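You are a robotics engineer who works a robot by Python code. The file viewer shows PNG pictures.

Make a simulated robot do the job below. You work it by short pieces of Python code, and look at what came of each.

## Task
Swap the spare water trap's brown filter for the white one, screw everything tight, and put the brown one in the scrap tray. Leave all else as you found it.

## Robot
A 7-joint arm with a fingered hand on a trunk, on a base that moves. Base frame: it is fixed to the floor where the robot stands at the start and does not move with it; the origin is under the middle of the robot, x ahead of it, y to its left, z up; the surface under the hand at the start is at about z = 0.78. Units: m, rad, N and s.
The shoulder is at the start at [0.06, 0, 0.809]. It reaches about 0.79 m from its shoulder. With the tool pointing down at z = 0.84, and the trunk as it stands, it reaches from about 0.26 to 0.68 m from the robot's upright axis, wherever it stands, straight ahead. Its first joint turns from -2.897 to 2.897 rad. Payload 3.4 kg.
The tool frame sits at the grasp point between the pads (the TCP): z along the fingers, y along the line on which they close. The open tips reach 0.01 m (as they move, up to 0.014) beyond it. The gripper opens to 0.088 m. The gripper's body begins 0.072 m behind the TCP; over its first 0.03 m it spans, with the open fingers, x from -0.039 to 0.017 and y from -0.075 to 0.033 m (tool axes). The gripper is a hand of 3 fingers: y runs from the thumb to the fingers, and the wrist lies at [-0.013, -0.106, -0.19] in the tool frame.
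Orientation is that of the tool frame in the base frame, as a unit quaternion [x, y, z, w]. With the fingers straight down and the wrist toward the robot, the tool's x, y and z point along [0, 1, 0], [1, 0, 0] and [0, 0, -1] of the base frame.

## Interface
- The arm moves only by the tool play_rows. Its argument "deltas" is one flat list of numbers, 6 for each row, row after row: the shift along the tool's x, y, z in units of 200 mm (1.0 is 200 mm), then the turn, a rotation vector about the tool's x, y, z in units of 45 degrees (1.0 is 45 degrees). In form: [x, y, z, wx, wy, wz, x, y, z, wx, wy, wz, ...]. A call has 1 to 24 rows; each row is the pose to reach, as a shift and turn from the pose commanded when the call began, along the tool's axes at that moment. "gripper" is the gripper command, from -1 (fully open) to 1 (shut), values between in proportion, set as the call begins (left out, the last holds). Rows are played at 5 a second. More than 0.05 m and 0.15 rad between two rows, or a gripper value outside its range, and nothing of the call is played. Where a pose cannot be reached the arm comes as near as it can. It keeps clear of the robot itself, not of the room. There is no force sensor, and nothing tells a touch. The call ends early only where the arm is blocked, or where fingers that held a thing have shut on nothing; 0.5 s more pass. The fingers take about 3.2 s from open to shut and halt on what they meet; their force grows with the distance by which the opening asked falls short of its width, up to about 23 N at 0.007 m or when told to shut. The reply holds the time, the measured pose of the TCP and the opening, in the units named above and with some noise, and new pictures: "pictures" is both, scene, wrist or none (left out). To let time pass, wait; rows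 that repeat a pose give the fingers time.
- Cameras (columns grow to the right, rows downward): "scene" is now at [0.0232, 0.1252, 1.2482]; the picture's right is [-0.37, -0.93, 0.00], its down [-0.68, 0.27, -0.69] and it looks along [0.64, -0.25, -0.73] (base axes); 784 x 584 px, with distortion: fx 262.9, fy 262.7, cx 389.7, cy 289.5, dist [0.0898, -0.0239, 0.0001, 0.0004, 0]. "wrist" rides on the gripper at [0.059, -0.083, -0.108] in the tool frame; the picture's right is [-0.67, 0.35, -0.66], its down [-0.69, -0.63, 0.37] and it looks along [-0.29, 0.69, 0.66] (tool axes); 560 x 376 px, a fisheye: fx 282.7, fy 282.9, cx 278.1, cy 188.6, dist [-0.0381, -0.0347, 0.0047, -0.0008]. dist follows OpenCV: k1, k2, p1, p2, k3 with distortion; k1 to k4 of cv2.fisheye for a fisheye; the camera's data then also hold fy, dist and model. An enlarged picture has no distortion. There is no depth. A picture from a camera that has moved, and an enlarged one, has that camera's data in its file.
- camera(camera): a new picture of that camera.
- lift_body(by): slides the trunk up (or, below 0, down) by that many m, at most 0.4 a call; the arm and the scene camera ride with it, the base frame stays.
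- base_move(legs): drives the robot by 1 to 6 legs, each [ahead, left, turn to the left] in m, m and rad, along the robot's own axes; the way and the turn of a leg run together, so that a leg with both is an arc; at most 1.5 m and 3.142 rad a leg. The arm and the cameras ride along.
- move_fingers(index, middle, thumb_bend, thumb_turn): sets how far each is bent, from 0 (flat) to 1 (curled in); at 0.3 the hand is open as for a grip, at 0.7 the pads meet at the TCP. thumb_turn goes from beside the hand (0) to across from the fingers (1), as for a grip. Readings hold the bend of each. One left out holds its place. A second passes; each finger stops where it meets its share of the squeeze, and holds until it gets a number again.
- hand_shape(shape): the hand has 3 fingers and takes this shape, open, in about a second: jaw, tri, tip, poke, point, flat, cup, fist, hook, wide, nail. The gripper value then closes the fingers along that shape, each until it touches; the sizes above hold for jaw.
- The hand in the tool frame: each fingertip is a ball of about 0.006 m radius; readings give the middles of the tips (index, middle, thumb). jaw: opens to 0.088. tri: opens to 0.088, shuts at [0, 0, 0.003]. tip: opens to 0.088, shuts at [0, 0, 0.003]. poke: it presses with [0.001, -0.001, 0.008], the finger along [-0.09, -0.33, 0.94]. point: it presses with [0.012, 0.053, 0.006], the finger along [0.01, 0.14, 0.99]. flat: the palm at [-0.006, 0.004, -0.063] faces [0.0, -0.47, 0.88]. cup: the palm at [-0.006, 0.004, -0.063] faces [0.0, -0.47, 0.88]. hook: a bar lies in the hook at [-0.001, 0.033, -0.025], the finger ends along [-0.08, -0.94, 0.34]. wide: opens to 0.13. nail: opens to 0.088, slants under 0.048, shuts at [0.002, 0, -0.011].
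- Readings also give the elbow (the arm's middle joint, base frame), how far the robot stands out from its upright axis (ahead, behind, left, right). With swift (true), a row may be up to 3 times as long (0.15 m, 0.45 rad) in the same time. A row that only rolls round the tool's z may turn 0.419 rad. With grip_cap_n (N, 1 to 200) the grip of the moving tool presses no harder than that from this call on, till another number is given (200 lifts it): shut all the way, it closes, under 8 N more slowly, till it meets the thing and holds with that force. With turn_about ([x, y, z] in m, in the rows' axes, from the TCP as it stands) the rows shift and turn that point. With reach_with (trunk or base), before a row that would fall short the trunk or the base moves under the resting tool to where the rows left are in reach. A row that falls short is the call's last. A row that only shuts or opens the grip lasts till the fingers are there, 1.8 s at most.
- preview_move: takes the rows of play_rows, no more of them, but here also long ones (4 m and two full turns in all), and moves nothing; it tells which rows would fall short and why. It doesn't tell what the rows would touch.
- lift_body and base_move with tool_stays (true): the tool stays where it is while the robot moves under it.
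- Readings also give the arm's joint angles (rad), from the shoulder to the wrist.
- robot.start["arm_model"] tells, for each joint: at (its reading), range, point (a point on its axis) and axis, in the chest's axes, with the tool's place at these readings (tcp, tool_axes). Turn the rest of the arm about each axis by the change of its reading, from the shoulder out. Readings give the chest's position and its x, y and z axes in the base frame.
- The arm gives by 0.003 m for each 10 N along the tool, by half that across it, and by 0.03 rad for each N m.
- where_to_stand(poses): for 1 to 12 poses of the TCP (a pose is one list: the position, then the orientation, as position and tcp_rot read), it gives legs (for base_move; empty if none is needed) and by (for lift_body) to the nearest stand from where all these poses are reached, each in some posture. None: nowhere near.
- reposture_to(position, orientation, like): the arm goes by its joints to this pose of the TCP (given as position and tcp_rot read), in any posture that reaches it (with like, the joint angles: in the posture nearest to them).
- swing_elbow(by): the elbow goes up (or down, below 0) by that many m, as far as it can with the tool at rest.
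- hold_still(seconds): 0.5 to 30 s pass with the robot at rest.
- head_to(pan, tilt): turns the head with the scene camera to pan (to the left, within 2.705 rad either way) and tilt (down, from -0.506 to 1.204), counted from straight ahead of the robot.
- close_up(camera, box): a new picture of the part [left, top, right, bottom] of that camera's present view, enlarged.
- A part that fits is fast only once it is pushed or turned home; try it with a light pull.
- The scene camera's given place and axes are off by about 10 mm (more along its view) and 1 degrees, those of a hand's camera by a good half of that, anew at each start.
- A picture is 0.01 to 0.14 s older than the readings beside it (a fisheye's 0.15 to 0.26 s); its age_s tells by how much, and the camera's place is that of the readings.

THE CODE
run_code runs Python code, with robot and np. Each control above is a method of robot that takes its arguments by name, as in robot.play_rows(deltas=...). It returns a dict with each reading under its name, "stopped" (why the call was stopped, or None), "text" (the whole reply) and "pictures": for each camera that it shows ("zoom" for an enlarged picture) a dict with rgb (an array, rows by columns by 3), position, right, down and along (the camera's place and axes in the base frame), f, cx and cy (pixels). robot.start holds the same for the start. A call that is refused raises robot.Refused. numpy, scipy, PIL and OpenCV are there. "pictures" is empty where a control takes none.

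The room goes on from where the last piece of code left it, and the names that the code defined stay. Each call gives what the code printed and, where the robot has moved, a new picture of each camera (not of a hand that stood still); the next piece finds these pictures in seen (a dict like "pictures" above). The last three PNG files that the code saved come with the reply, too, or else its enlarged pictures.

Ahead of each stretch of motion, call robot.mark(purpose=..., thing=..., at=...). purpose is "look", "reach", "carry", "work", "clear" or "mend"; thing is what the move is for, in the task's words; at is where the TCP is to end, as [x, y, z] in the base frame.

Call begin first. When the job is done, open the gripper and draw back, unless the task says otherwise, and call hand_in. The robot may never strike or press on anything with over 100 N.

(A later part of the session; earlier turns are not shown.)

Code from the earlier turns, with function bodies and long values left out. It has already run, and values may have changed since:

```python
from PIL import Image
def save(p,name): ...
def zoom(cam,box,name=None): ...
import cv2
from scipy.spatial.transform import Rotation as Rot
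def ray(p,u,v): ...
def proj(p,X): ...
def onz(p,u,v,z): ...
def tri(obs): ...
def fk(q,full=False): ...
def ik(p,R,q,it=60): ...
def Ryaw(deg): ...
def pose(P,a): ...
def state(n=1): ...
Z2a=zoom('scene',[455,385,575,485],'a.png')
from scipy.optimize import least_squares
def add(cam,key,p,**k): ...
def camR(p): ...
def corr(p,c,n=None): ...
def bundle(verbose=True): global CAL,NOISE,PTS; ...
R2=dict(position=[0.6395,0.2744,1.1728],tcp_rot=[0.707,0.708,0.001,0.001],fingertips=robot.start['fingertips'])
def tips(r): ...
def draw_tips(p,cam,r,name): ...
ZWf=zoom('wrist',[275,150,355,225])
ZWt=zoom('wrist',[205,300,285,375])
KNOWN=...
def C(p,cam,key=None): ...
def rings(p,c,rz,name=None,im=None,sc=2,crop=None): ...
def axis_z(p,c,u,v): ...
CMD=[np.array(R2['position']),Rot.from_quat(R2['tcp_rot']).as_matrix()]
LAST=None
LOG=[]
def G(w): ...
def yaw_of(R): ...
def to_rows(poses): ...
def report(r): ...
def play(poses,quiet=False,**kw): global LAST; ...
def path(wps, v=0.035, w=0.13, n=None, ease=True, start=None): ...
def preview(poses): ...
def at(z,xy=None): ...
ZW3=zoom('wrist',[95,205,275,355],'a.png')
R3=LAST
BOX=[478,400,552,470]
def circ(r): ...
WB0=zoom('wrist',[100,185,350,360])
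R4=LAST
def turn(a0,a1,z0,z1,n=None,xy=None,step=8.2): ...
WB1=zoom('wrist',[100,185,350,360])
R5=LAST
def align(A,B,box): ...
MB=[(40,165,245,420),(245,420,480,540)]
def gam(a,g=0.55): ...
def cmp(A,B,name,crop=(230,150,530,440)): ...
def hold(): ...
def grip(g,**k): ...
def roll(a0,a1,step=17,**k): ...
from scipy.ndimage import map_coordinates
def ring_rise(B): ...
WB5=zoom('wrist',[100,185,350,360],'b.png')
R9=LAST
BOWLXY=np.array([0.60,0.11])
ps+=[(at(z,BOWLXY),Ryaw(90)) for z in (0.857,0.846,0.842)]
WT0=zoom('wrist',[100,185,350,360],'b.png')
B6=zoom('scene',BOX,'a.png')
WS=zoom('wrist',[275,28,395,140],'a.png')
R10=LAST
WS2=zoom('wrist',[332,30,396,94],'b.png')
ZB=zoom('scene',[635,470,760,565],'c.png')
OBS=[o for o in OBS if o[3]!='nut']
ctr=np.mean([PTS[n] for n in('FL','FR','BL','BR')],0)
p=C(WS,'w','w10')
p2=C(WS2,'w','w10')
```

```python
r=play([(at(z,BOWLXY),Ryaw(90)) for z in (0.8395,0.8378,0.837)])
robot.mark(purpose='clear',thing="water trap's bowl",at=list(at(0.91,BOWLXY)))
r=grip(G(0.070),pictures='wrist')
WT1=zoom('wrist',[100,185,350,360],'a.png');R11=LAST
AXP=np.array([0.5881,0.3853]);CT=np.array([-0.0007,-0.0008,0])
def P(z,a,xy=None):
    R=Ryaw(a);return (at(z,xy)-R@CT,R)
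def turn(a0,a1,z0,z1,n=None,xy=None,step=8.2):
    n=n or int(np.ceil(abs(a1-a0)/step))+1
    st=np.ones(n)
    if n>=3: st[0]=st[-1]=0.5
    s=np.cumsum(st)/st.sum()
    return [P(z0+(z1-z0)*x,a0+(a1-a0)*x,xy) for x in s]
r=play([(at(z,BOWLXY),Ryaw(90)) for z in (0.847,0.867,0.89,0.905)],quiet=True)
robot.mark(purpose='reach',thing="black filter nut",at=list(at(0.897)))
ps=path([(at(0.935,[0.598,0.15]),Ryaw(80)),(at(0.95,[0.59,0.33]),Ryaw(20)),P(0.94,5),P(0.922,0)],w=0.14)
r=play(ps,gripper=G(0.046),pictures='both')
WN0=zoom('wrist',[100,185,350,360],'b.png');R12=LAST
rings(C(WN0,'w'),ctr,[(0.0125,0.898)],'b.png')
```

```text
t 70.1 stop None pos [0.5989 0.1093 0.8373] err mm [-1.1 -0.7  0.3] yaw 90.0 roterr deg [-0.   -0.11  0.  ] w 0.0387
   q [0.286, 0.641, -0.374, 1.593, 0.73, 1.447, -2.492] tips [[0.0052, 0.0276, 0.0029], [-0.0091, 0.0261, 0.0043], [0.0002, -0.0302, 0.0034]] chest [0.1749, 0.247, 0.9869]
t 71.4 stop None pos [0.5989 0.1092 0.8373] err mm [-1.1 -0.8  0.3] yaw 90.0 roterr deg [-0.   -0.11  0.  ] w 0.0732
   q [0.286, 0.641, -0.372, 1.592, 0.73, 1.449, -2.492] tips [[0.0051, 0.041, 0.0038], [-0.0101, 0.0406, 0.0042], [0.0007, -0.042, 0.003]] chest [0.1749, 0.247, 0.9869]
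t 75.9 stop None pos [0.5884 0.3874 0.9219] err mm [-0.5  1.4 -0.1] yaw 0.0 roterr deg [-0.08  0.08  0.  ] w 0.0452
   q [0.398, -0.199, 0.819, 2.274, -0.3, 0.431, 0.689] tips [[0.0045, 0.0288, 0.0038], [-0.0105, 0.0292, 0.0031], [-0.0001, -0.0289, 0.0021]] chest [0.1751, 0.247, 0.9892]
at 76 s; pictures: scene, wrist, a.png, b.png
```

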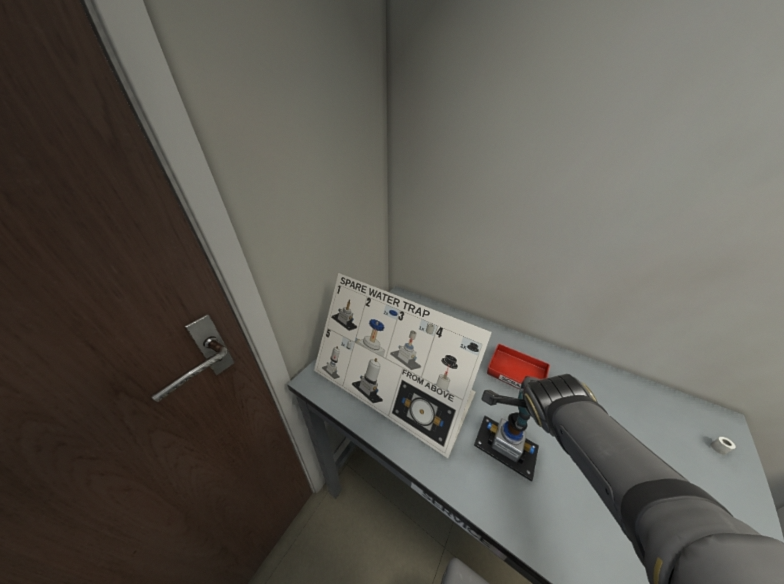

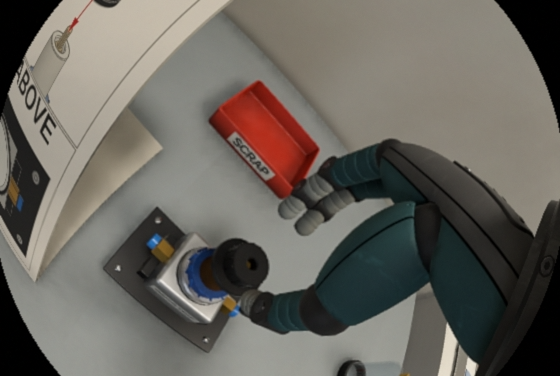

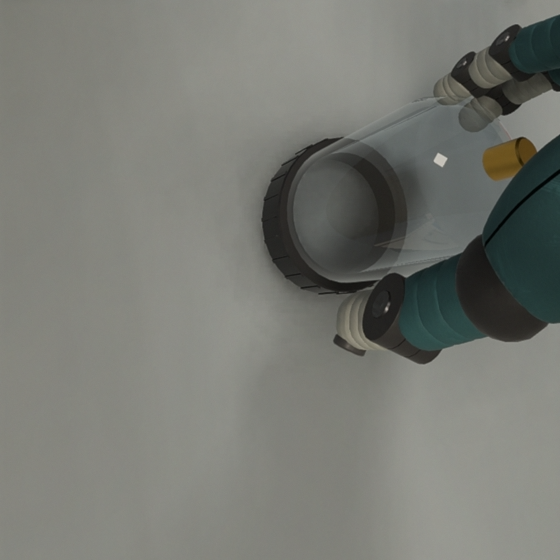

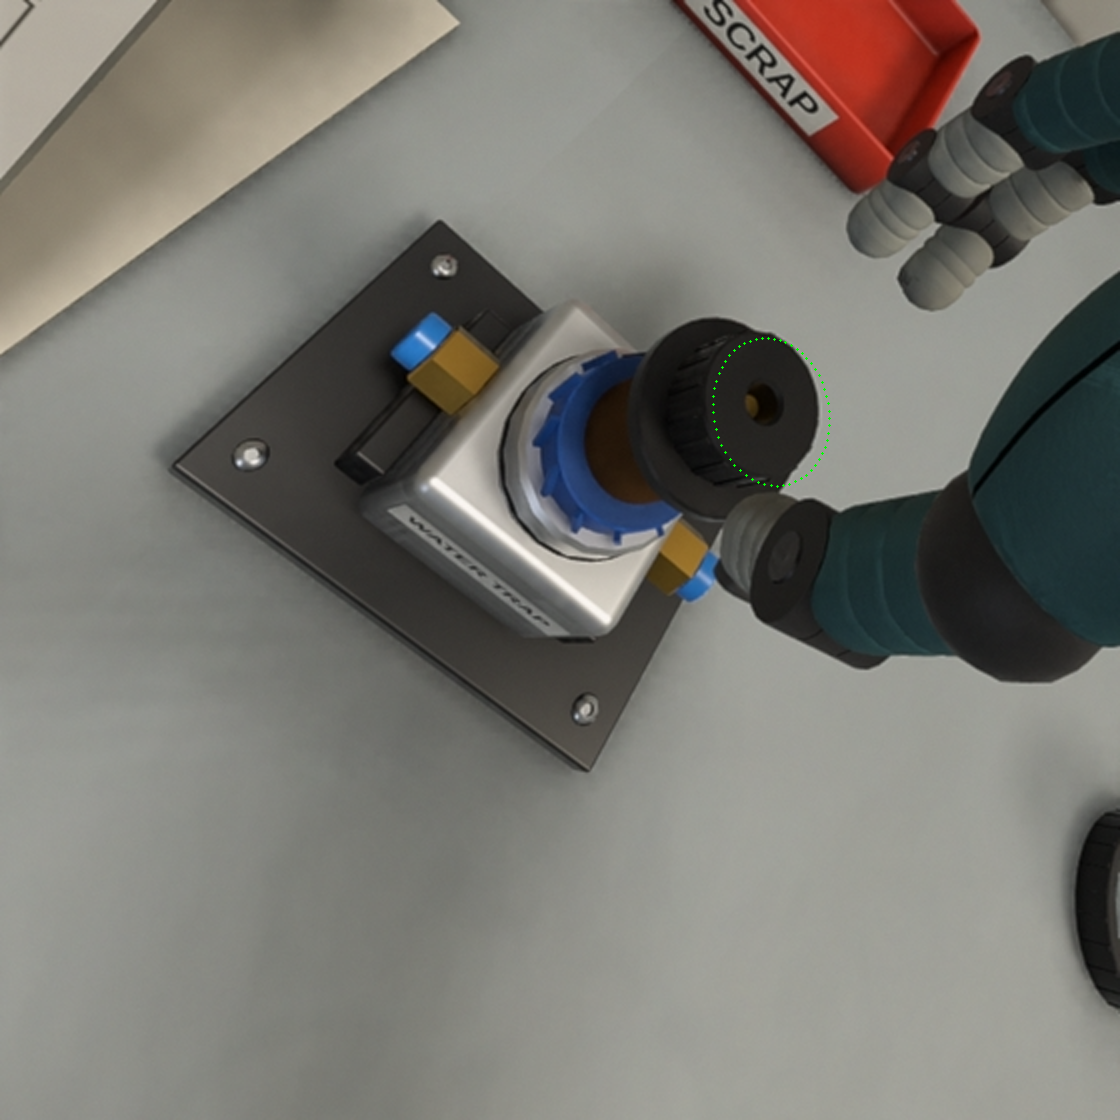

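```python
def handeye():
    global HE_t,HE_R
    ts=[];Rs=[]
    for r in [robot.start]+[l[0] for l in LOG]:
        if 'wrist' in r['pictures']:
            p=r['pictures']['wrist'];R=Rot.from_quat(r['tcp_rot']).as_matrix()
            ts.append(R.T@(p['position']-r['position']));Rs.append(R.T@camR(p))
    t=np.mean(ts,0);R=Rot.from_matrix(Rs).mean().as_matrix();print(len(ts),t,np.std(ts,0),R.T)
    HE_t=t+R@CAL['w'][:3];HE_R=R@Rot.from_rotvec(CAL['w'][3:]).as_matrix()
handeye()
def wcam(p,pos=np.zeros(3),R=np.eye(3)):
    q=dict(p);q['position']=pos+R@HE_t;q['right'],q['down'],q['along']=(R@HE_R).T;return q
def pnp(p,pos0,R0,sr=0.004,**k):
    X=np.array([PTS[n] for n in k]);U=np.array(list(k.values()),float)
    def f(x): return np.r_[(proj(wcam(p,pos0+x[:3],Rot.from_rotvec(x[3:]).as_matrix()@R0),X)-U).ravel()/0.6,x[3:]/sr,x[:3]/0.003]
    s=least_squares(f,np.zeros(6),x_scale=0.001);return (s.x[:3]*1000).round(2),np.degrees(s.x[3:]).round(2),round(s.cost,1)
def cmd_of(r): return [(l[1],l[2]) for l in LOG if l[0] is r][0]
for key,p,r in [('w3',ZW3,R3),('w4',WB0,R4),('w5',WB1,R5),('w9',WB5,R9)]:
    print(key,pnp(p,*cmd_of(r),**{o[3]:(o[4],o[5]) for o in OBS if o[1]==key}))
print(pnp(WN0,*CMD,FL=(125,227.5),FR=(292,354.5),BL=(222,133),cFL=(87,233),cFR=(294,385),cBL=(220,110),nut=(382,202)))
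```

```text
11 [ 0.0585 -0.0831 -0.1086] [0.0011 0.0011 0.0008] [[-0.6697  0.3486 -0.6558]
 [-0.6856 -0.6296  0.3655]
 [-0.2854  0.6944  0.6606]]
w3 (array([ 0.36, -1.46, -0.11]), array([-0.09, -0.06, -0.02]), np.float64(1.6))
w4 (array([ 0.74, -2.  , -0.68]), array([-0.04, -0.05,  0.08]), np.float64(1.7))
w5 (array([-1.12,  0.29, -0.44]), array([ 0.07, -0.02,  0.02]), np.float64(1.3))
w9 (array([ 0.99, -1.3 , -0.25]), array([ 0.24,  0.13, -0.28]), np.float64(7.1))
(array([ 0.71, -0.51,  0.86]), array([-0.01,  0.05,  0.29]), np.float64(2.1))
at 76 s; pictures: none, as the robot has not moved
```

```python
NOM_t=np.array([0.0588,-0.083,-0.1083]);NOM_R=HE_R@Rot.from_rotvec(CAL['w'][3:]).as_matrix().T
def best_pose(r,p,usecmd=True):
    Rr=Rot.from_quat(r['tcp_rot']).as_matrix();Rc=camR(p)@NOM_R.T
    Rs=[Rr,Rc];ps=[np.array(r['position']),p['position']-Rc@NOM_t]
    if usecmd:
        c=cmd_of(r);Rs.append(c[1]);ps.append(c[0]+[0.0001,-0.0002,0])
    return np.mean(ps,0),Rot.from_matrix(Rs).mean().as_matrix()
def nomcam(p,pos,R):
    q=dict(p);q['position']=pos+R@NOM_t;q['right'],q['down'],q['along']=(R@NOM_R).T;return q
add('w','w12',WN0,FL=(125,227.5),FR=(292,354.5),BL=(222,133),cFL=(87,233),cFR=(294,385),cBL=(220,110),nut=(382,202))
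KR={'w0':(robot.start,False),'w2':(R2,False),'w3':(R3,True),'w4':(R4,True),'w5':(R5,True),'w9':(R9,True),'w10':(R10,True),'w12':(R12,True)}
OBS=[(o[0],o[1],nomcam(o[2],*best_pose(KR[o[1]][0],o[2],KR[o[1]][1])))+o[3:] if o[0]=='w' else o for o in OBS]
ft=np.array(robot.start['fingertips'])
KNOWN=[('w',nomcam(ZWf,np.zeros(3),np.eye(3)),ft[0],170,268,.001),('w',nomcam(ZWf,np.zeros(3),np.eye(3)),ft[1],267,374,.001),('w',nomcam(ZWt,np.zeros(3),np.eye(3)),ft[2],250,275,.001)]+KNOWN[3:]
bundle()
HE_t=NOM_t+NOM_R@CAL['w'][:3];HE_R=NOM_R@Rot.from_rotvec(CAL['w'][3:]).as_matrix()
ctr=np.mean([PTS[n] for n in('FL','FR','BL','BR')],0);print(ctr)
for key,p,r in [('w3',ZW3,R3),('w4',WB0,R4),('w5',WB1,R5),('w9',WB5,R9),('w12',WN0,R12)]:
    print(key,pnp(p,*cmd_of(r),**{o[3]:(o[4],o[5]) for o in OBS if o[1]==key}))
r=play([P(z,0) for z in (0.915,0.906,0.900,0.8972)])
r=grip(1.0,pictures='both');print(circ(r))
WN1=zoom('wrist',[235,185,345,295],'b.png');R13=LAST
N1=zoom('scene',BOX,'a.png')
```

```text
cost 25.967263660371433 n 93
{'s': array([0.0013, 0.0002, 0.0051, 0.0162, 0.0015, 0.0106]), 'w': array([-0.002 , -0.0055,  0.0082, -0.0052, -0.0087,  0.0033])} 
 sd [0.0013 0.0012 0.0009 0.0018 0.0017 0.0012 0.0006 0.0006 0.0007 0.0019 0.0018 0.0014]
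BL [0.6206 0.4344 0.7889] [0.0005 0.0004 0.0011]
BR [0.6165 0.3343 0.7889] [0.0004 0.0004 0.0009]
FL [0.5604 0.437  0.7889] [0.0004 0.0004 0.0009]
FR [0.5563 0.3367 0.7887] [0.0004 0.0004 0.0008]
cBL [0.6304 0.4433 0.7874] [0.0005 0.0004 0.0011]
cBR [0.6258 0.3245 0.7872] [0.0004 0.0004 0.0009]
cFL [0.5513 0.4468 0.7876] [0.0004 0.0004 0.0009]
cFR [0.5466 0.3276 0.7869] [0.0004 0.0004 0.0008]
d2 [0.601  0.1085 0.8807] [0.0007 0.0006 0.0009]
drain [0.588  0.3855 0.9307] [0.0005 0.0004 0.0008]
nut [0.5883 0.3853 0.899 ] [0.0005 0.0005 0.0009]
tc [ 0.9688 -0.0805  0.7801] [0.0035 0.0015 0.0025]
white [ 0.8327 -0.0066  0.8073] [0.0023 0.0009 0.0019]
[('s2', 'cFL', np.float64(2.2)), ('w9', 'cFL', np.float64(1.9)), ('s1', 'cFR', np.float64(1.9)), ('s0', 'cFR', np.float64(1.4)), ('w9', 'cBR', np.float64(1.2))]
[0.5884 0.3856 0.7888]
w3 (array([-0.1 , -0.52,  0.13]), array([-0.06, -0.08, -0.03]), np.float64(1.4))
w4 (array([ 0.37, -0.95, -0.42]), array([-0.03, -0.06,  0.07]), np.float64(1.6))
w5 (array([-0.21,  0.65, -0.22]), array([ 0.08, -0.05, -0.02]), np.float64(1.2))
w9 (array([ 0.9 , -1.2 , -0.08]), array([ 0.23,  0.12, -0.29]), np.float64(7.0))
w12 (array([0.24, 0.69, 0.99]), array([-0.07,  0.01,  0.26]), np.float64(1.7))
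t 77.8 stop None pos [0.5898 0.3858 0.8971] err mm [ 0.9 -0.2 -0.1] yaw 0.0 roterr deg [-0.24  0.08  0.  ] w 0.0452
   q [0.501, -0.141, 0.937, 2.314, -0.469, 0.361, 0.859] tips [[0.0045, 0.0288, 0.0038], [-0.0105, 0.0292, 0.0031], [-0.0001, -0.0289, 0.0021]] chest [0.1751, 0.247, 0.9892]
t 80.1 stop None pos [0.5897 0.3855 0.8969] err mm [ 0.8 -0.5 -0.3] yaw 0.0 roterr deg [-0.24  0.08  0.  ] w 0.0156
   q [0.503, -0.141, 0.935, 2.314, -0.469, 0.36, 0.857] tips [[0.002, 0.0141, 0.0029], [-0.0103, 0.011, 0.0036], [0.0, -0.0167, 0.0024]] chest [0.1751, 0.2468, 0.9892]
(array([-0.0007, -0.0012]), np.float64(0.015524748842995673))
at 80 s; pictures: scene, wrist, b.png, a.png
```

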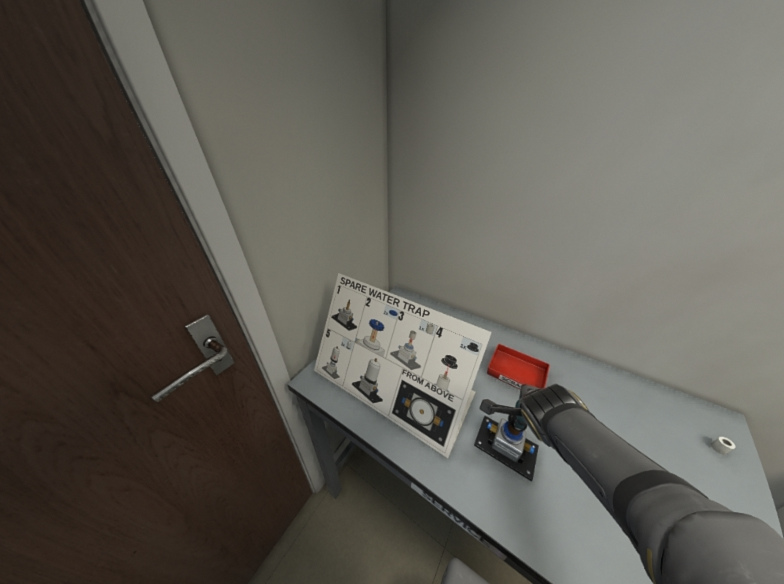

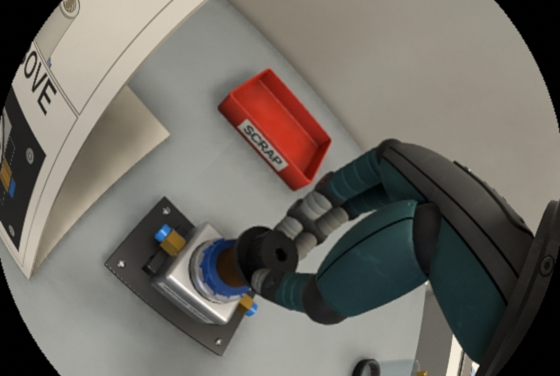

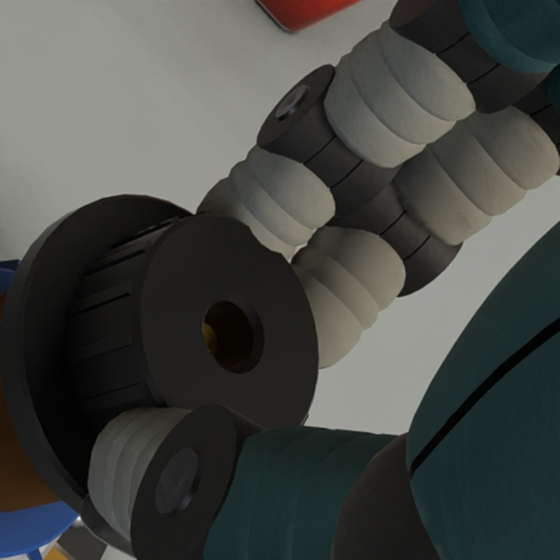

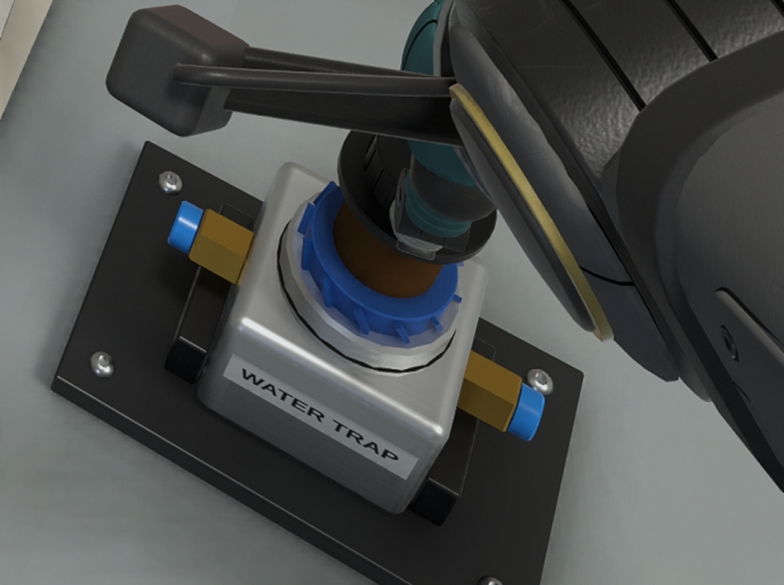

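```python
NBOX=[215,205,325,315]
WN1b=zoom('wrist',NBOX)
robot.mark(purpose='work',thing="black filter nut: unscrew",at=list(at(0.898)))
ps=turn(0,180,0.8972,0.898);preview(ps)
r=play(ps,pictures='both');print(circ(r))
WN2=zoom('wrist',NBOX);N2=zoom('scene',BOX);R14=LAST
Image.fromarray(gam(np.hstack([WN1b['rgb'],WN2['rgb']]))).save('b.png')
cmp(B6,N2,'a.png',crop=(270,80,550,360))
```

```text
every row is in reach
fingertips at the last pose, as now bent (base frame): [[0.573, 0.382, 0.896], [0.576, 0.394, 0.895], [0.604, 0.384, 0.896]]
t 85.2 stop None pos [0.5873 0.3865 0.897 ] err mm [ 0.   1.9 -1. ] yaw 180.2 roterr deg [0.08 0.41 0.16] w 0.0158
   q [-0.133, 0.661, 0.276, 1.325, 0.077, 1.782, -2.747] tips [[0.0022, 0.0142, 0.0031], [-0.0103, 0.011, 0.0036], [-0.0015, -0.016, 0.002]] chest [0.1756, 0.2474, 0.9892]
(array([-0.0006, -0.0008]), np.float64(0.015244557600123096))
shift [3.1303 1.489 ]
at 85 s; pictures: scene, wrist, b.png, a.png
```

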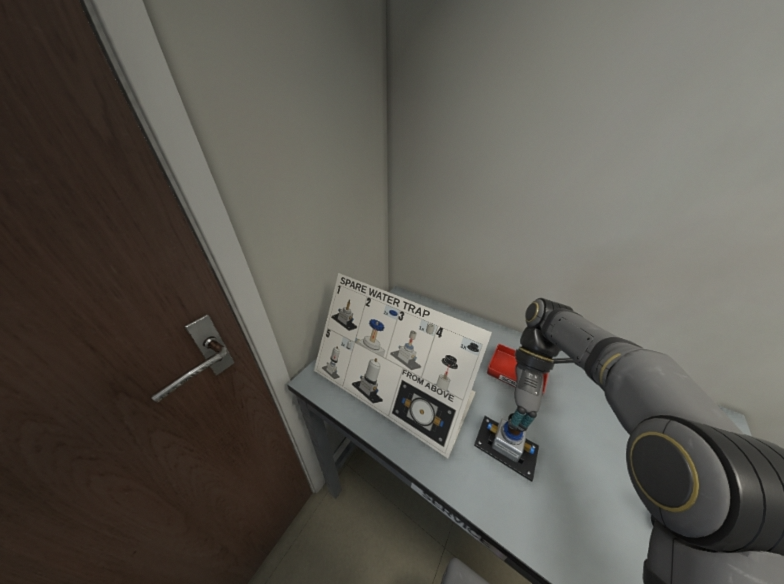

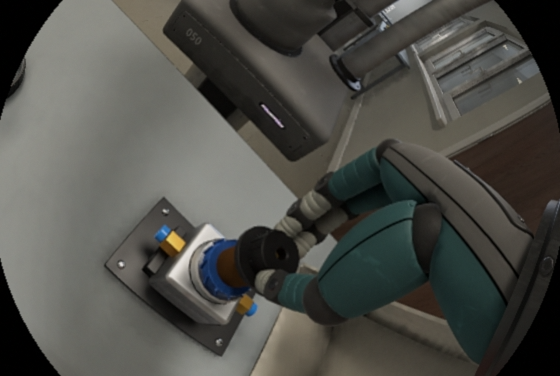

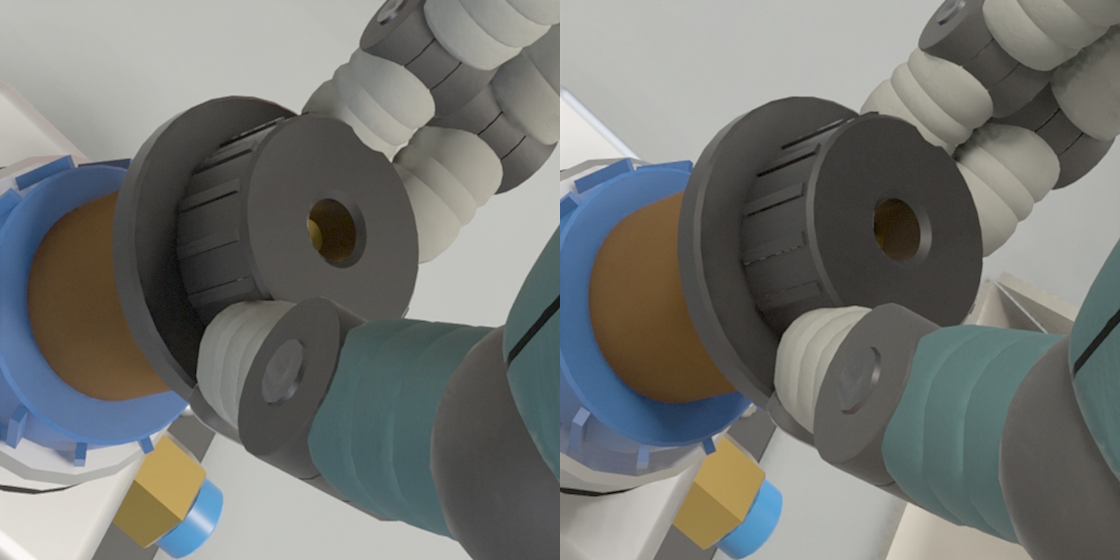

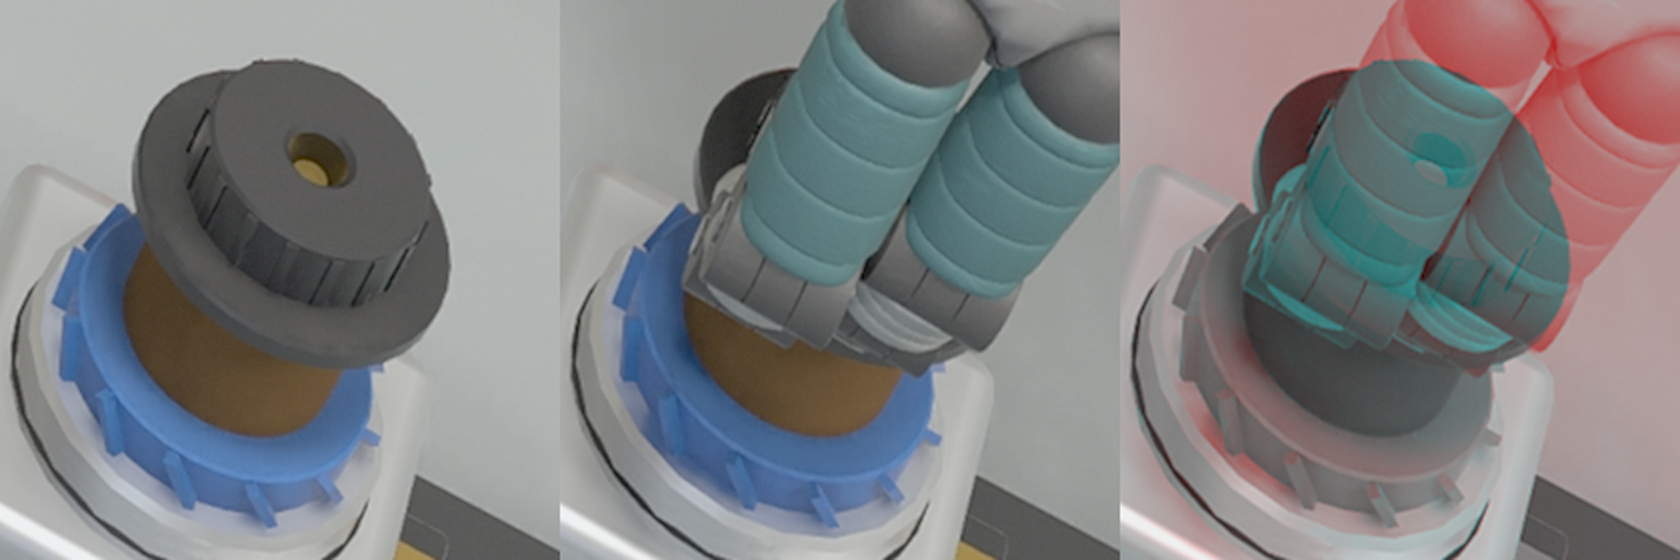

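```python
def nut_stroke(z0,z1,a1=180):
    grip(G(0.042),quiet=True)
    play(turn(yaw_of(CMD[1]),0,CMD[0][2],z0,step=17))
    r=grip(1.0);print(circ(r));a=zoom('wrist',NBOX)
    r=play(turn(0,a1,z0,z1),pictures='both');print(circ(r));b=zoom('wrist',NBOX)
    Image.fromarray(gam(np.hstack([a['rgb'],b['rgb']]))).save('b.png')
    return a,b,zoom('scene',BOX)
WN3a,WN3,N3=nut_stroke(0.8978,0.9000)
cmp(N2,N3,'a.png',crop=(270,80,550,360))
```

```text
t 89.8 stop None pos [0.5874 0.385  0.898 ] err mm [-1.5 -1.   0.2] yaw -0.2 roterr deg [-0.24  0.08 -0.24] w 0.0427
   q [0.635, -0.18, 1.058, 2.318, -0.347, 0.351, 0.756] tips [[0.005, 0.027, 0.0033], [-0.0092, 0.0271, 0.003], [0.0007, -0.0276, 0.0022]] chest [0.1751, 0.247, 0.989]
t 91.8 stop None pos [0.5876 0.3848 0.8986] err mm [-1.3 -1.2  0.8] yaw -0.2 roterr deg [-0.24 -0.08 -0.16] w 0.0152
   q [0.634, -0.185, 1.052, 2.32, -0.344, 0.344, 0.754] tips [[0.005, 0.0164, 0.003], [-0.0091, 0.0105, 0.0024], [-0.0002, -0.0158, 0.0017]] chest [0.175, 0.2468, 0.989]
(array([0.0035, 0.0001]), np.float64(0.016348618283823915))
t 96.7 stop None pos [0.5874 0.3885 0.8997] err mm [ 0.1  3.9 -0.3] yaw 179.7 roterr deg [ 0.08  0.24 -0.32] w 0.0129
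   q [-0.099, 0.663, 0.328, 1.325, 0.058, 1.78, -2.719] tips [[0.0055, 0.0144, 0.0044], [-0.0099, 0.0104, 0.0024], [-0.0002, -0.0158, 0.0017]] chest [0.1756, 0.2483, 0.9883]
(array([ 0.0011, -0.0004]), np.float64(0.015444467002930883))
shift [2.8798 0.8226]
at 97 s; pictures: scene, wrist, b.png, a.png
```

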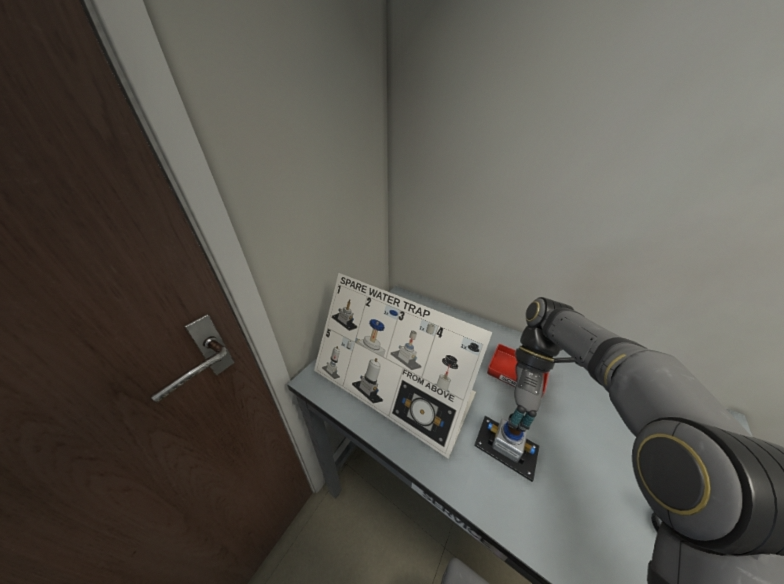

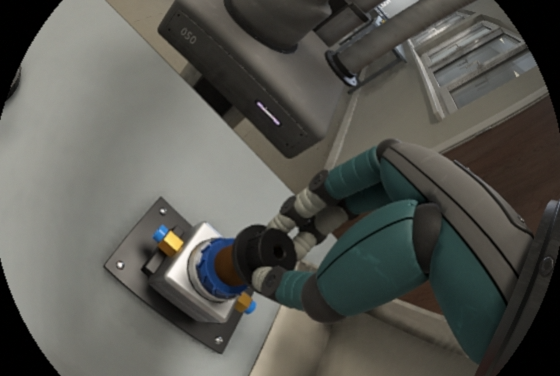

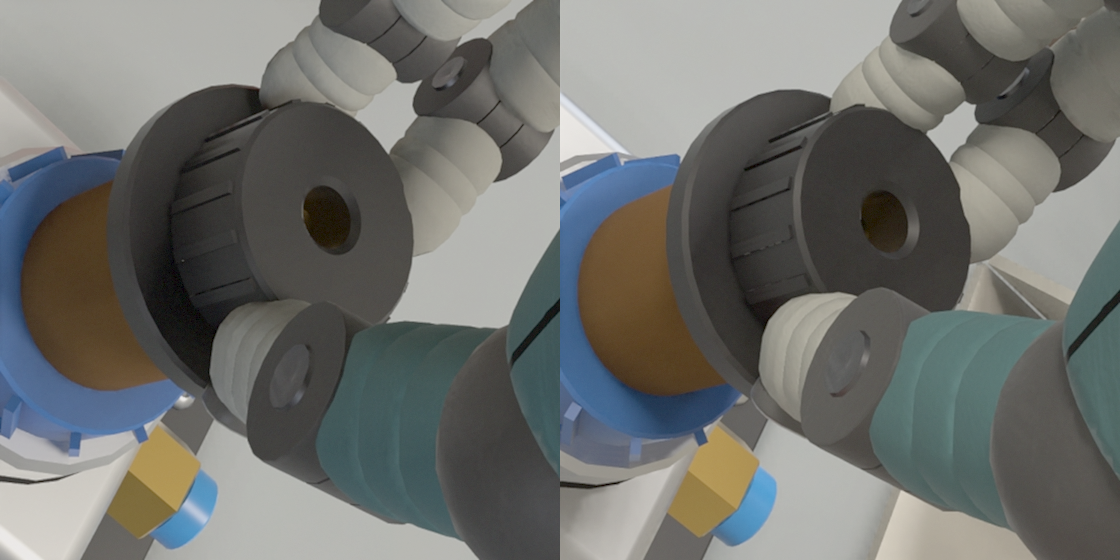

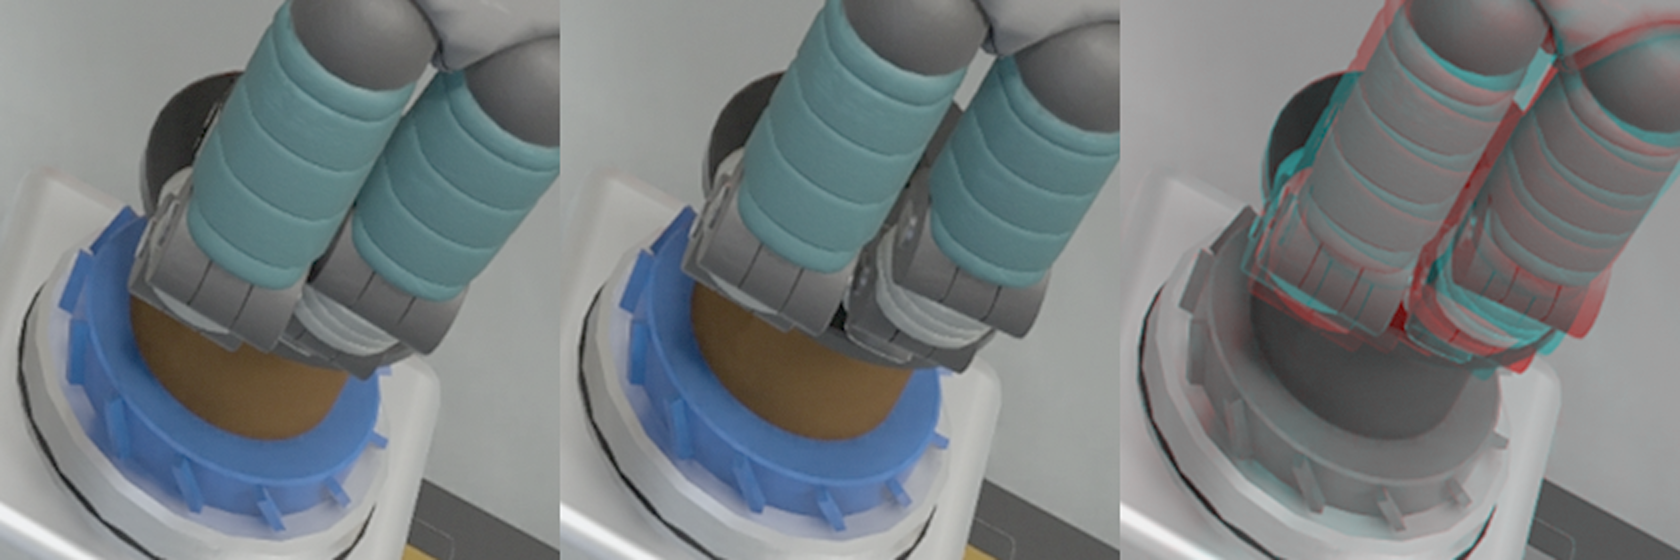

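```python
def edge_t(g,uv,d,t,sign=1,sm=6):
    pr=map_coordinates(g,[uv[1]+t*d[1],uv[0]+t*d[0]],order=1)
    gr=np.gradient(cv2.GaussianBlur(pr[None],(0,0),sm)[0]);gr=gr*sign if sign else np.abs(gr)
    i=np.argmax(gr);return t[i],gr[i]
def nut_rise(B):
    b,sh=align(B6['rgb'],B['rgb'],MB);g=gam(b).mean(2).astype(float);p=C(B6,'s','s10');A=[];y=[]
    for ang in np.radians(np.arange(20,85,3)):
        X=np.array([ctr[0]+0.0172*np.cos(ang),ctr[1]+0.0172*np.sin(ang),0.887])
        uv=proj(p,X)[0];tg=proj(p,X+0.001*np.array([-np.sin(ang),np.cos(ang),0]))[0]-uv;n=np.array([-tg[1],tg[0]]);n/=np.linalg.norm(n)
        if n@(uv-proj(p,[ctr[0],ctr[1],0.887])[0])<0:n=-n
        y.append(edge_t(g,uv,n,np.arange(-8,14,0.1))[0])
    return np.array(y)
r0=nut_rise(B6)
for B in (N1,N2,N3): print((nut_rise(B)-r0).round(1))
WF=zoom('wrist',[100,185,350,360],'a.png')
def plate_fit(p,pos0,R0,name=None):
    # fit tool pose to plate's screws via local blob refinement
    pass
print(proj(wcam(WF,*CMD),[PTS[n] for n in('BR','BL','FR','cBR','cBL','cFR','nut')]))
Image.fromarray(gam(cv2.resize(WF['rgb'][60:420,60:500],None,fx=3,fy=3,interpolation=cv2.INTER_CUBIC))).save('a.png')
```

```text
[-10.6  -6.8 -10.3  -9.9  -7.4  -5.9  -3.5  -4.8  -3.4  -1.8  -6.1   0.6   0.9   0.4 -10.8  -8.4  -5.8  -0.7   0.   -0.1  -0.3   0.1]
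[-3.9  4.3  5.8  7.9  1.8  0.8  0.5  0.5  0.4  0.4  0.2  0.3  0.4 -0.1  0.   0.2 -0.2 -0.3 -0.2 -0.5 -0.7 -0.6]
[ -3.2   3.  -13.7  -7.6  -8.    8.5   4.8   1.8   1.3   1.2   0.8   0.8   0.8   0.2   0.2   0.2  -0.4  -0.5  -0.4  -0.9  -1.2  -1.2]
[[135.6873 221.4387]
 [315.3486 357.68  ]
 [236.5431 120.939 ]
 [ 93.25   227.8838]
 [317.1702 390.8133]
 [233.0747  96.9977]
 [423.6382 187.983 ]]
at 97 s; pictures: a.png
```

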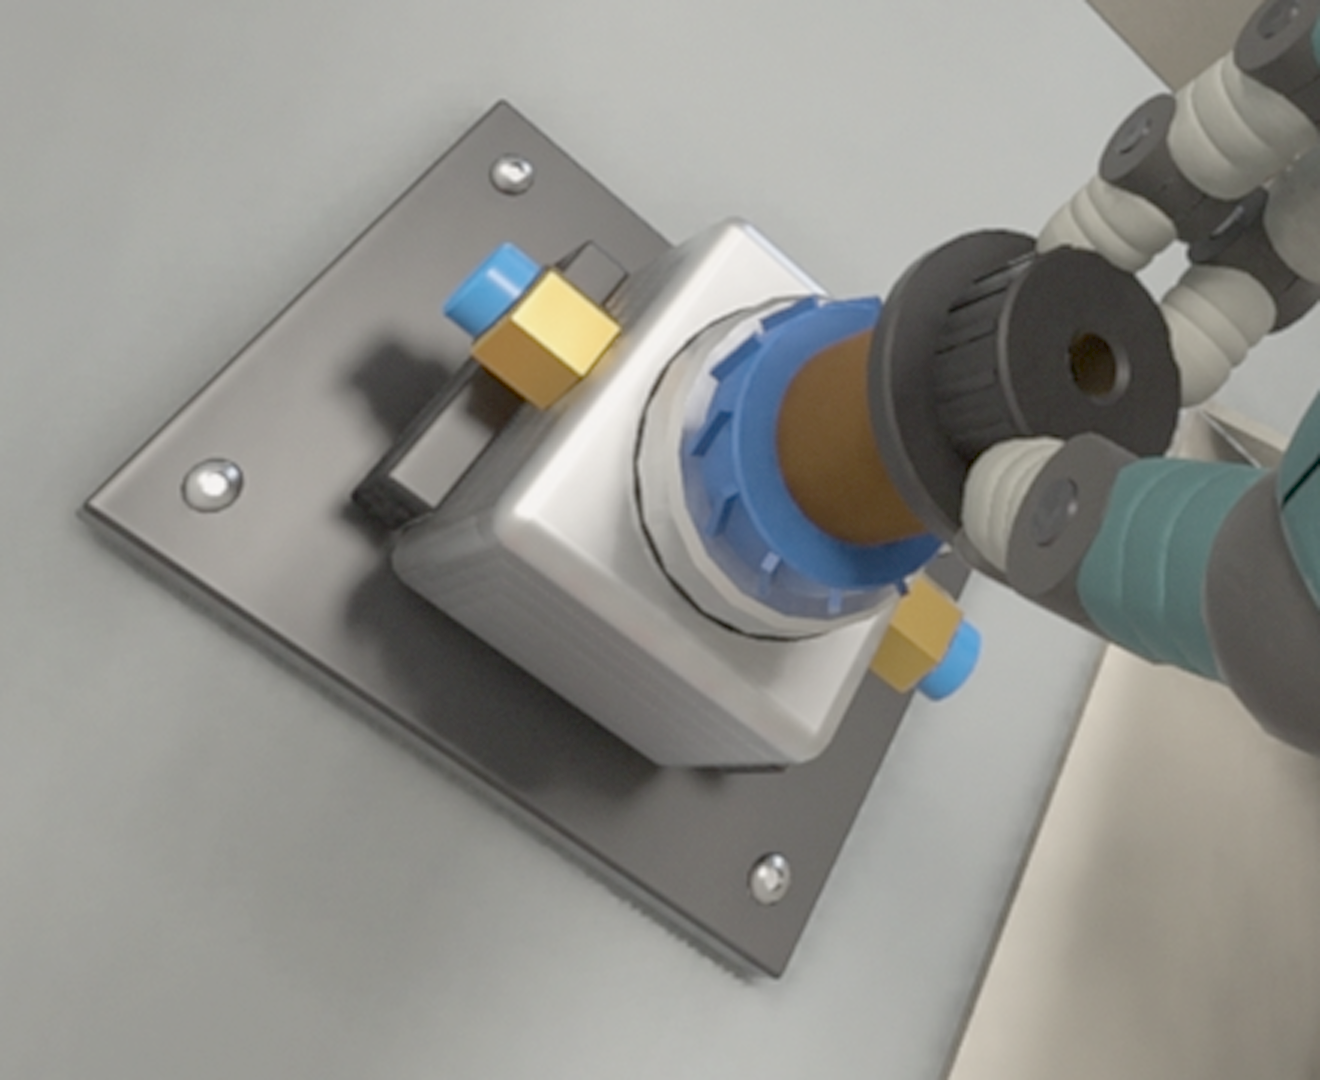

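```python
def un(u,v,x0=60,y0=60,s=3): return ((u+.5)/s-.5+x0,(v+.5)/s-.5+y0)
d,rv,c_=pnp(WF,*CMD,BR=un(213,484),BL=un(769,878),FR=un(512,173),cBR=un(85,503),cBL=un(778,978),cFR=un(502,99));print(d,rv,c_)
pc=wcam(WF,CMD[0]+d/1000,Rot.from_rotvec(np.radians(rv)).as_matrix()@CMD[1])
print(axis_z(pc,PTS['nut'],*un(1099,365)), onz(pc,*un(1099,365),0.900))
# nut hole in tool frame for each picture, at the nominal height
for p,uv,dz in [(WN1b,(336,232),0.899-0.8972),(WN2,(343,230),0.8995-0.8975),(WN3a,(331,219),0.8995-0.8982),(WN3,(331,223),0.900-0.8997)]:
    print(onz(wcam(p),*uv,-dz)*1000)
for l in LOG: print(round(yaw_of(l[2])),((np.array(l[0]['position'])-l[1])*1000).round(1),l[0]['width'])
```

```text
[ 0.54  2.87 -1.35] [-0.23  0.12 -1.23] 20.4
(0.0008, 0.901) [0.5881 0.3866 0.9   ]
[-0.1249 -1.1244 -1.8   ]
[-0.7012 -0.4661 -2.    ]
[ 0.7817  0.0437 -1.3   ]
[-0.0133  0.3859 -0.3   ]
0 [ 0.6 -1.2  0.8] 0.0732
0 [0.3 0.3 0.5] 0.0732
0 [0.1 0.4 0.4] 0.0379
180 [1.5 1.5 1. ] 0.0377
180 [ 0.1 -0.9  0.4] 0.0679
0 [-0.2 -1.   0.2] 0.068
0 [ 0.  -1.1  0.1] 0.0379
180 [-0.7  0.5 -2.1] 0.0368
180 [-0.1  0.3 -0.7] 0.067
0 [ 0.9 -1.1 -0.4] 0.0667
0 [ 0.9 -1.  -0.5] 0.0384
180 [-0.5  0.4 -2.1] 0.0368
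180 [ 1.4 -0.5 -0.6] 0.0684
0 [ 0.8 -1.2  0.2] 0.0674
0 [ 0.9 -0.9 -0.1] 0.0389
180 [-0.5  0.  -1.8] 0.0373
180 [ 0.  -0.3 -0.4] 0.0684
0 [0.6 0.4 0.2] 0.0684
0 [ 0.9  0.2 -0.2] 0.0376
90 [-0.6  0.2 -0.2] 0.0385
90 [ 0.5 -0.4 -1.5] 0.0377
90 [-1.1 -0.7  0.3] 0.0387
90 [-1.1 -0.8  0.3] 0.0732
90 [-2.2  0.3 -1.6] 0.072
0 [-0.5  1.4 -0.1] 0.0452
0 [ 0.9 -0.2 -0.1] 0.0452
0 [ 0.8 -0.5 -0.3] 0.0156
180 [ 0.   1.9 -1. ] 0.0158
180 [0.  0.4 0.3] 0.0427
0 [-1.5 -1.   0.2] 0.0427
0 [-1.3 -1.2  0.8] 0.0152
180 [ 0.1  3.9 -0.3] 0.0129
at 97 s; pictures: none, as the robot has not moved
```

```python
Zc=zoom('scene',[455,385,575,485])
for nm,bx in dict(board=[(0,0,160,440)],plateL=[(140,170,260,400)],plateR=[(400,440,540,570)]).items(): print(nm,align(Z2a['rgb'],Zc['rgb'],bx)[1])
print(LAST['text'])
```

```text
board [2.7671 1.3475]
plateL [2.4791 1.4682]
plateR [3.3544 2.0269]
clock: 96.7
position: [0.5874, 0.3885, 0.8997]
tcp_rot: [-0.705, 0.709, 0.002, -0.001]
width: 0.0129
shape: jaw
bend: [0.62, 0.67, 0.6, 1.0]
fingertips: [[0.0055, 0.0144, 0.0044], [-0.0099, 0.0104, 0.0024], [-0.0002, -0.0158, 0.0017]]
joint angles: [-0.099, 0.663, 0.328, 1.325, 0.058, 1.78, -2.719]
elbow: [0.4183, 0.2766, 1.1724]
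joints allow a turn about the tool's z of: [2.618, -0.873]
trunk travel left (down, up): [-0.461, 0.129]
robot x, y, heading: [0.1771, 0.2441, 0.002]
stands out: [0.577, 0.277, 0.276, 0.276]
chest position: [0.1756, 0.2483, 0.9883]
chest axes: [[1.0, -0.0008, -0.0002], [0.0008, 1.0, -0.002], [0.0002, 0.002, 1.0]]
head pan, tilt: [0.55, 0.648]
at 97 s; pictures: 113_zoom.png
```

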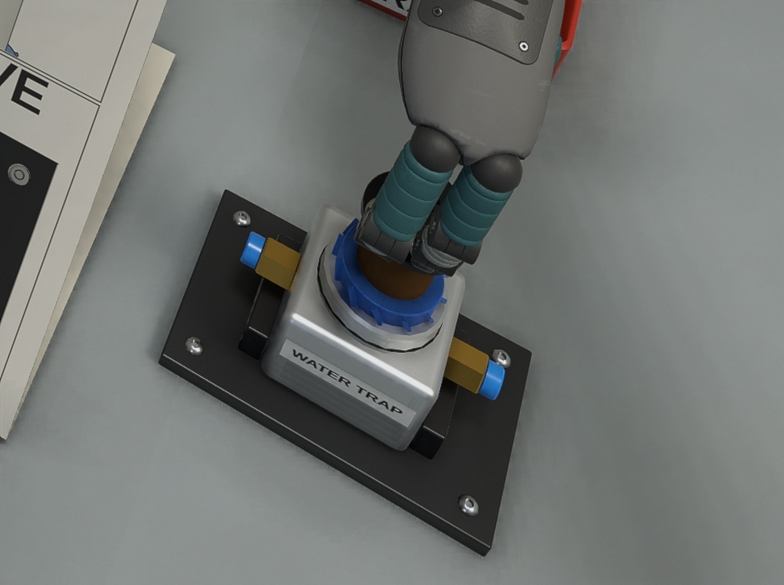

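```python
AXP=np.array([0.5882,0.3860]);CT=np.array([-0.0003,-0.0007,0])
WN4a,WN4,N4=nut_stroke(0.8988,0.9015)
cmp(N3,N4,'a.png',crop=(270,80,550,360));print((nut_rise(N4)-r0).round(1))
```

```text
t 101.3 stop None pos [0.5879 0.3867 0.899 ] err mm [-1.   0.4  0.2] yaw -0.2 roterr deg [-0.08  0.08 -0.16] w 0.0415
   q [0.716, -0.213, 1.129, 2.313, -0.241, 0.347, 0.667] tips [[0.0053, 0.0274, 0.0045], [-0.0099, 0.0267, 0.0029], [-0.0002, -0.0285, 0.0039]] chest [0.1752, 0.2466, 0.9882]
t 103.4 stop None pos [0.5891 0.3862 0.8976] err mm [ 0.2 -0.1 -1.2] yaw -0.2 roterr deg [-0.08  0.08 -0.16] w 0.0144
   q [0.712, -0.211, 1.124, 2.311, -0.237, 0.346, 0.661] tips [[0.0055, 0.0136, 0.0035], [-0.0091, 0.0132, 0.0039], [-0.0012, -0.0175, 0.0018]] chest [0.1751, 0.2468, 0.9882]
(array([-0.0014, -0.0012]), np.float64(0.016316109646754205))
t 108.6 stop None pos [0.5878 0.3863 0.9003] err mm [ 0.3  0.6 -1.2] yaw 180.0 roterr deg [0.08 0.24 0.  ] w 0.0139
   q [-0.072, 0.667, 0.368, 1.323, 0.037, 1.784, -2.709] tips [[0.0011, 0.0144, 0.0041], [-0.0102, 0.0109, 0.0031], [0.0023, -0.0164, 0.0021]] chest [0.1757, 0.2466, 0.9882]
(array([-0.0003, -0.0011]), np.float64(0.015540853085124984))
shift [-3.2435 -2.5179]
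[ -4.6 -11.7   5.7   2.5   3.3   3.1   2.7   2.8   2.6   2.4   2.2   2.1   2.    1.5   1.4   1.3   0.9   0.4   0.3   0.1  -0.4  -0.5]
at 109 s; pictures: scene, wrist, b.png, a.png
```

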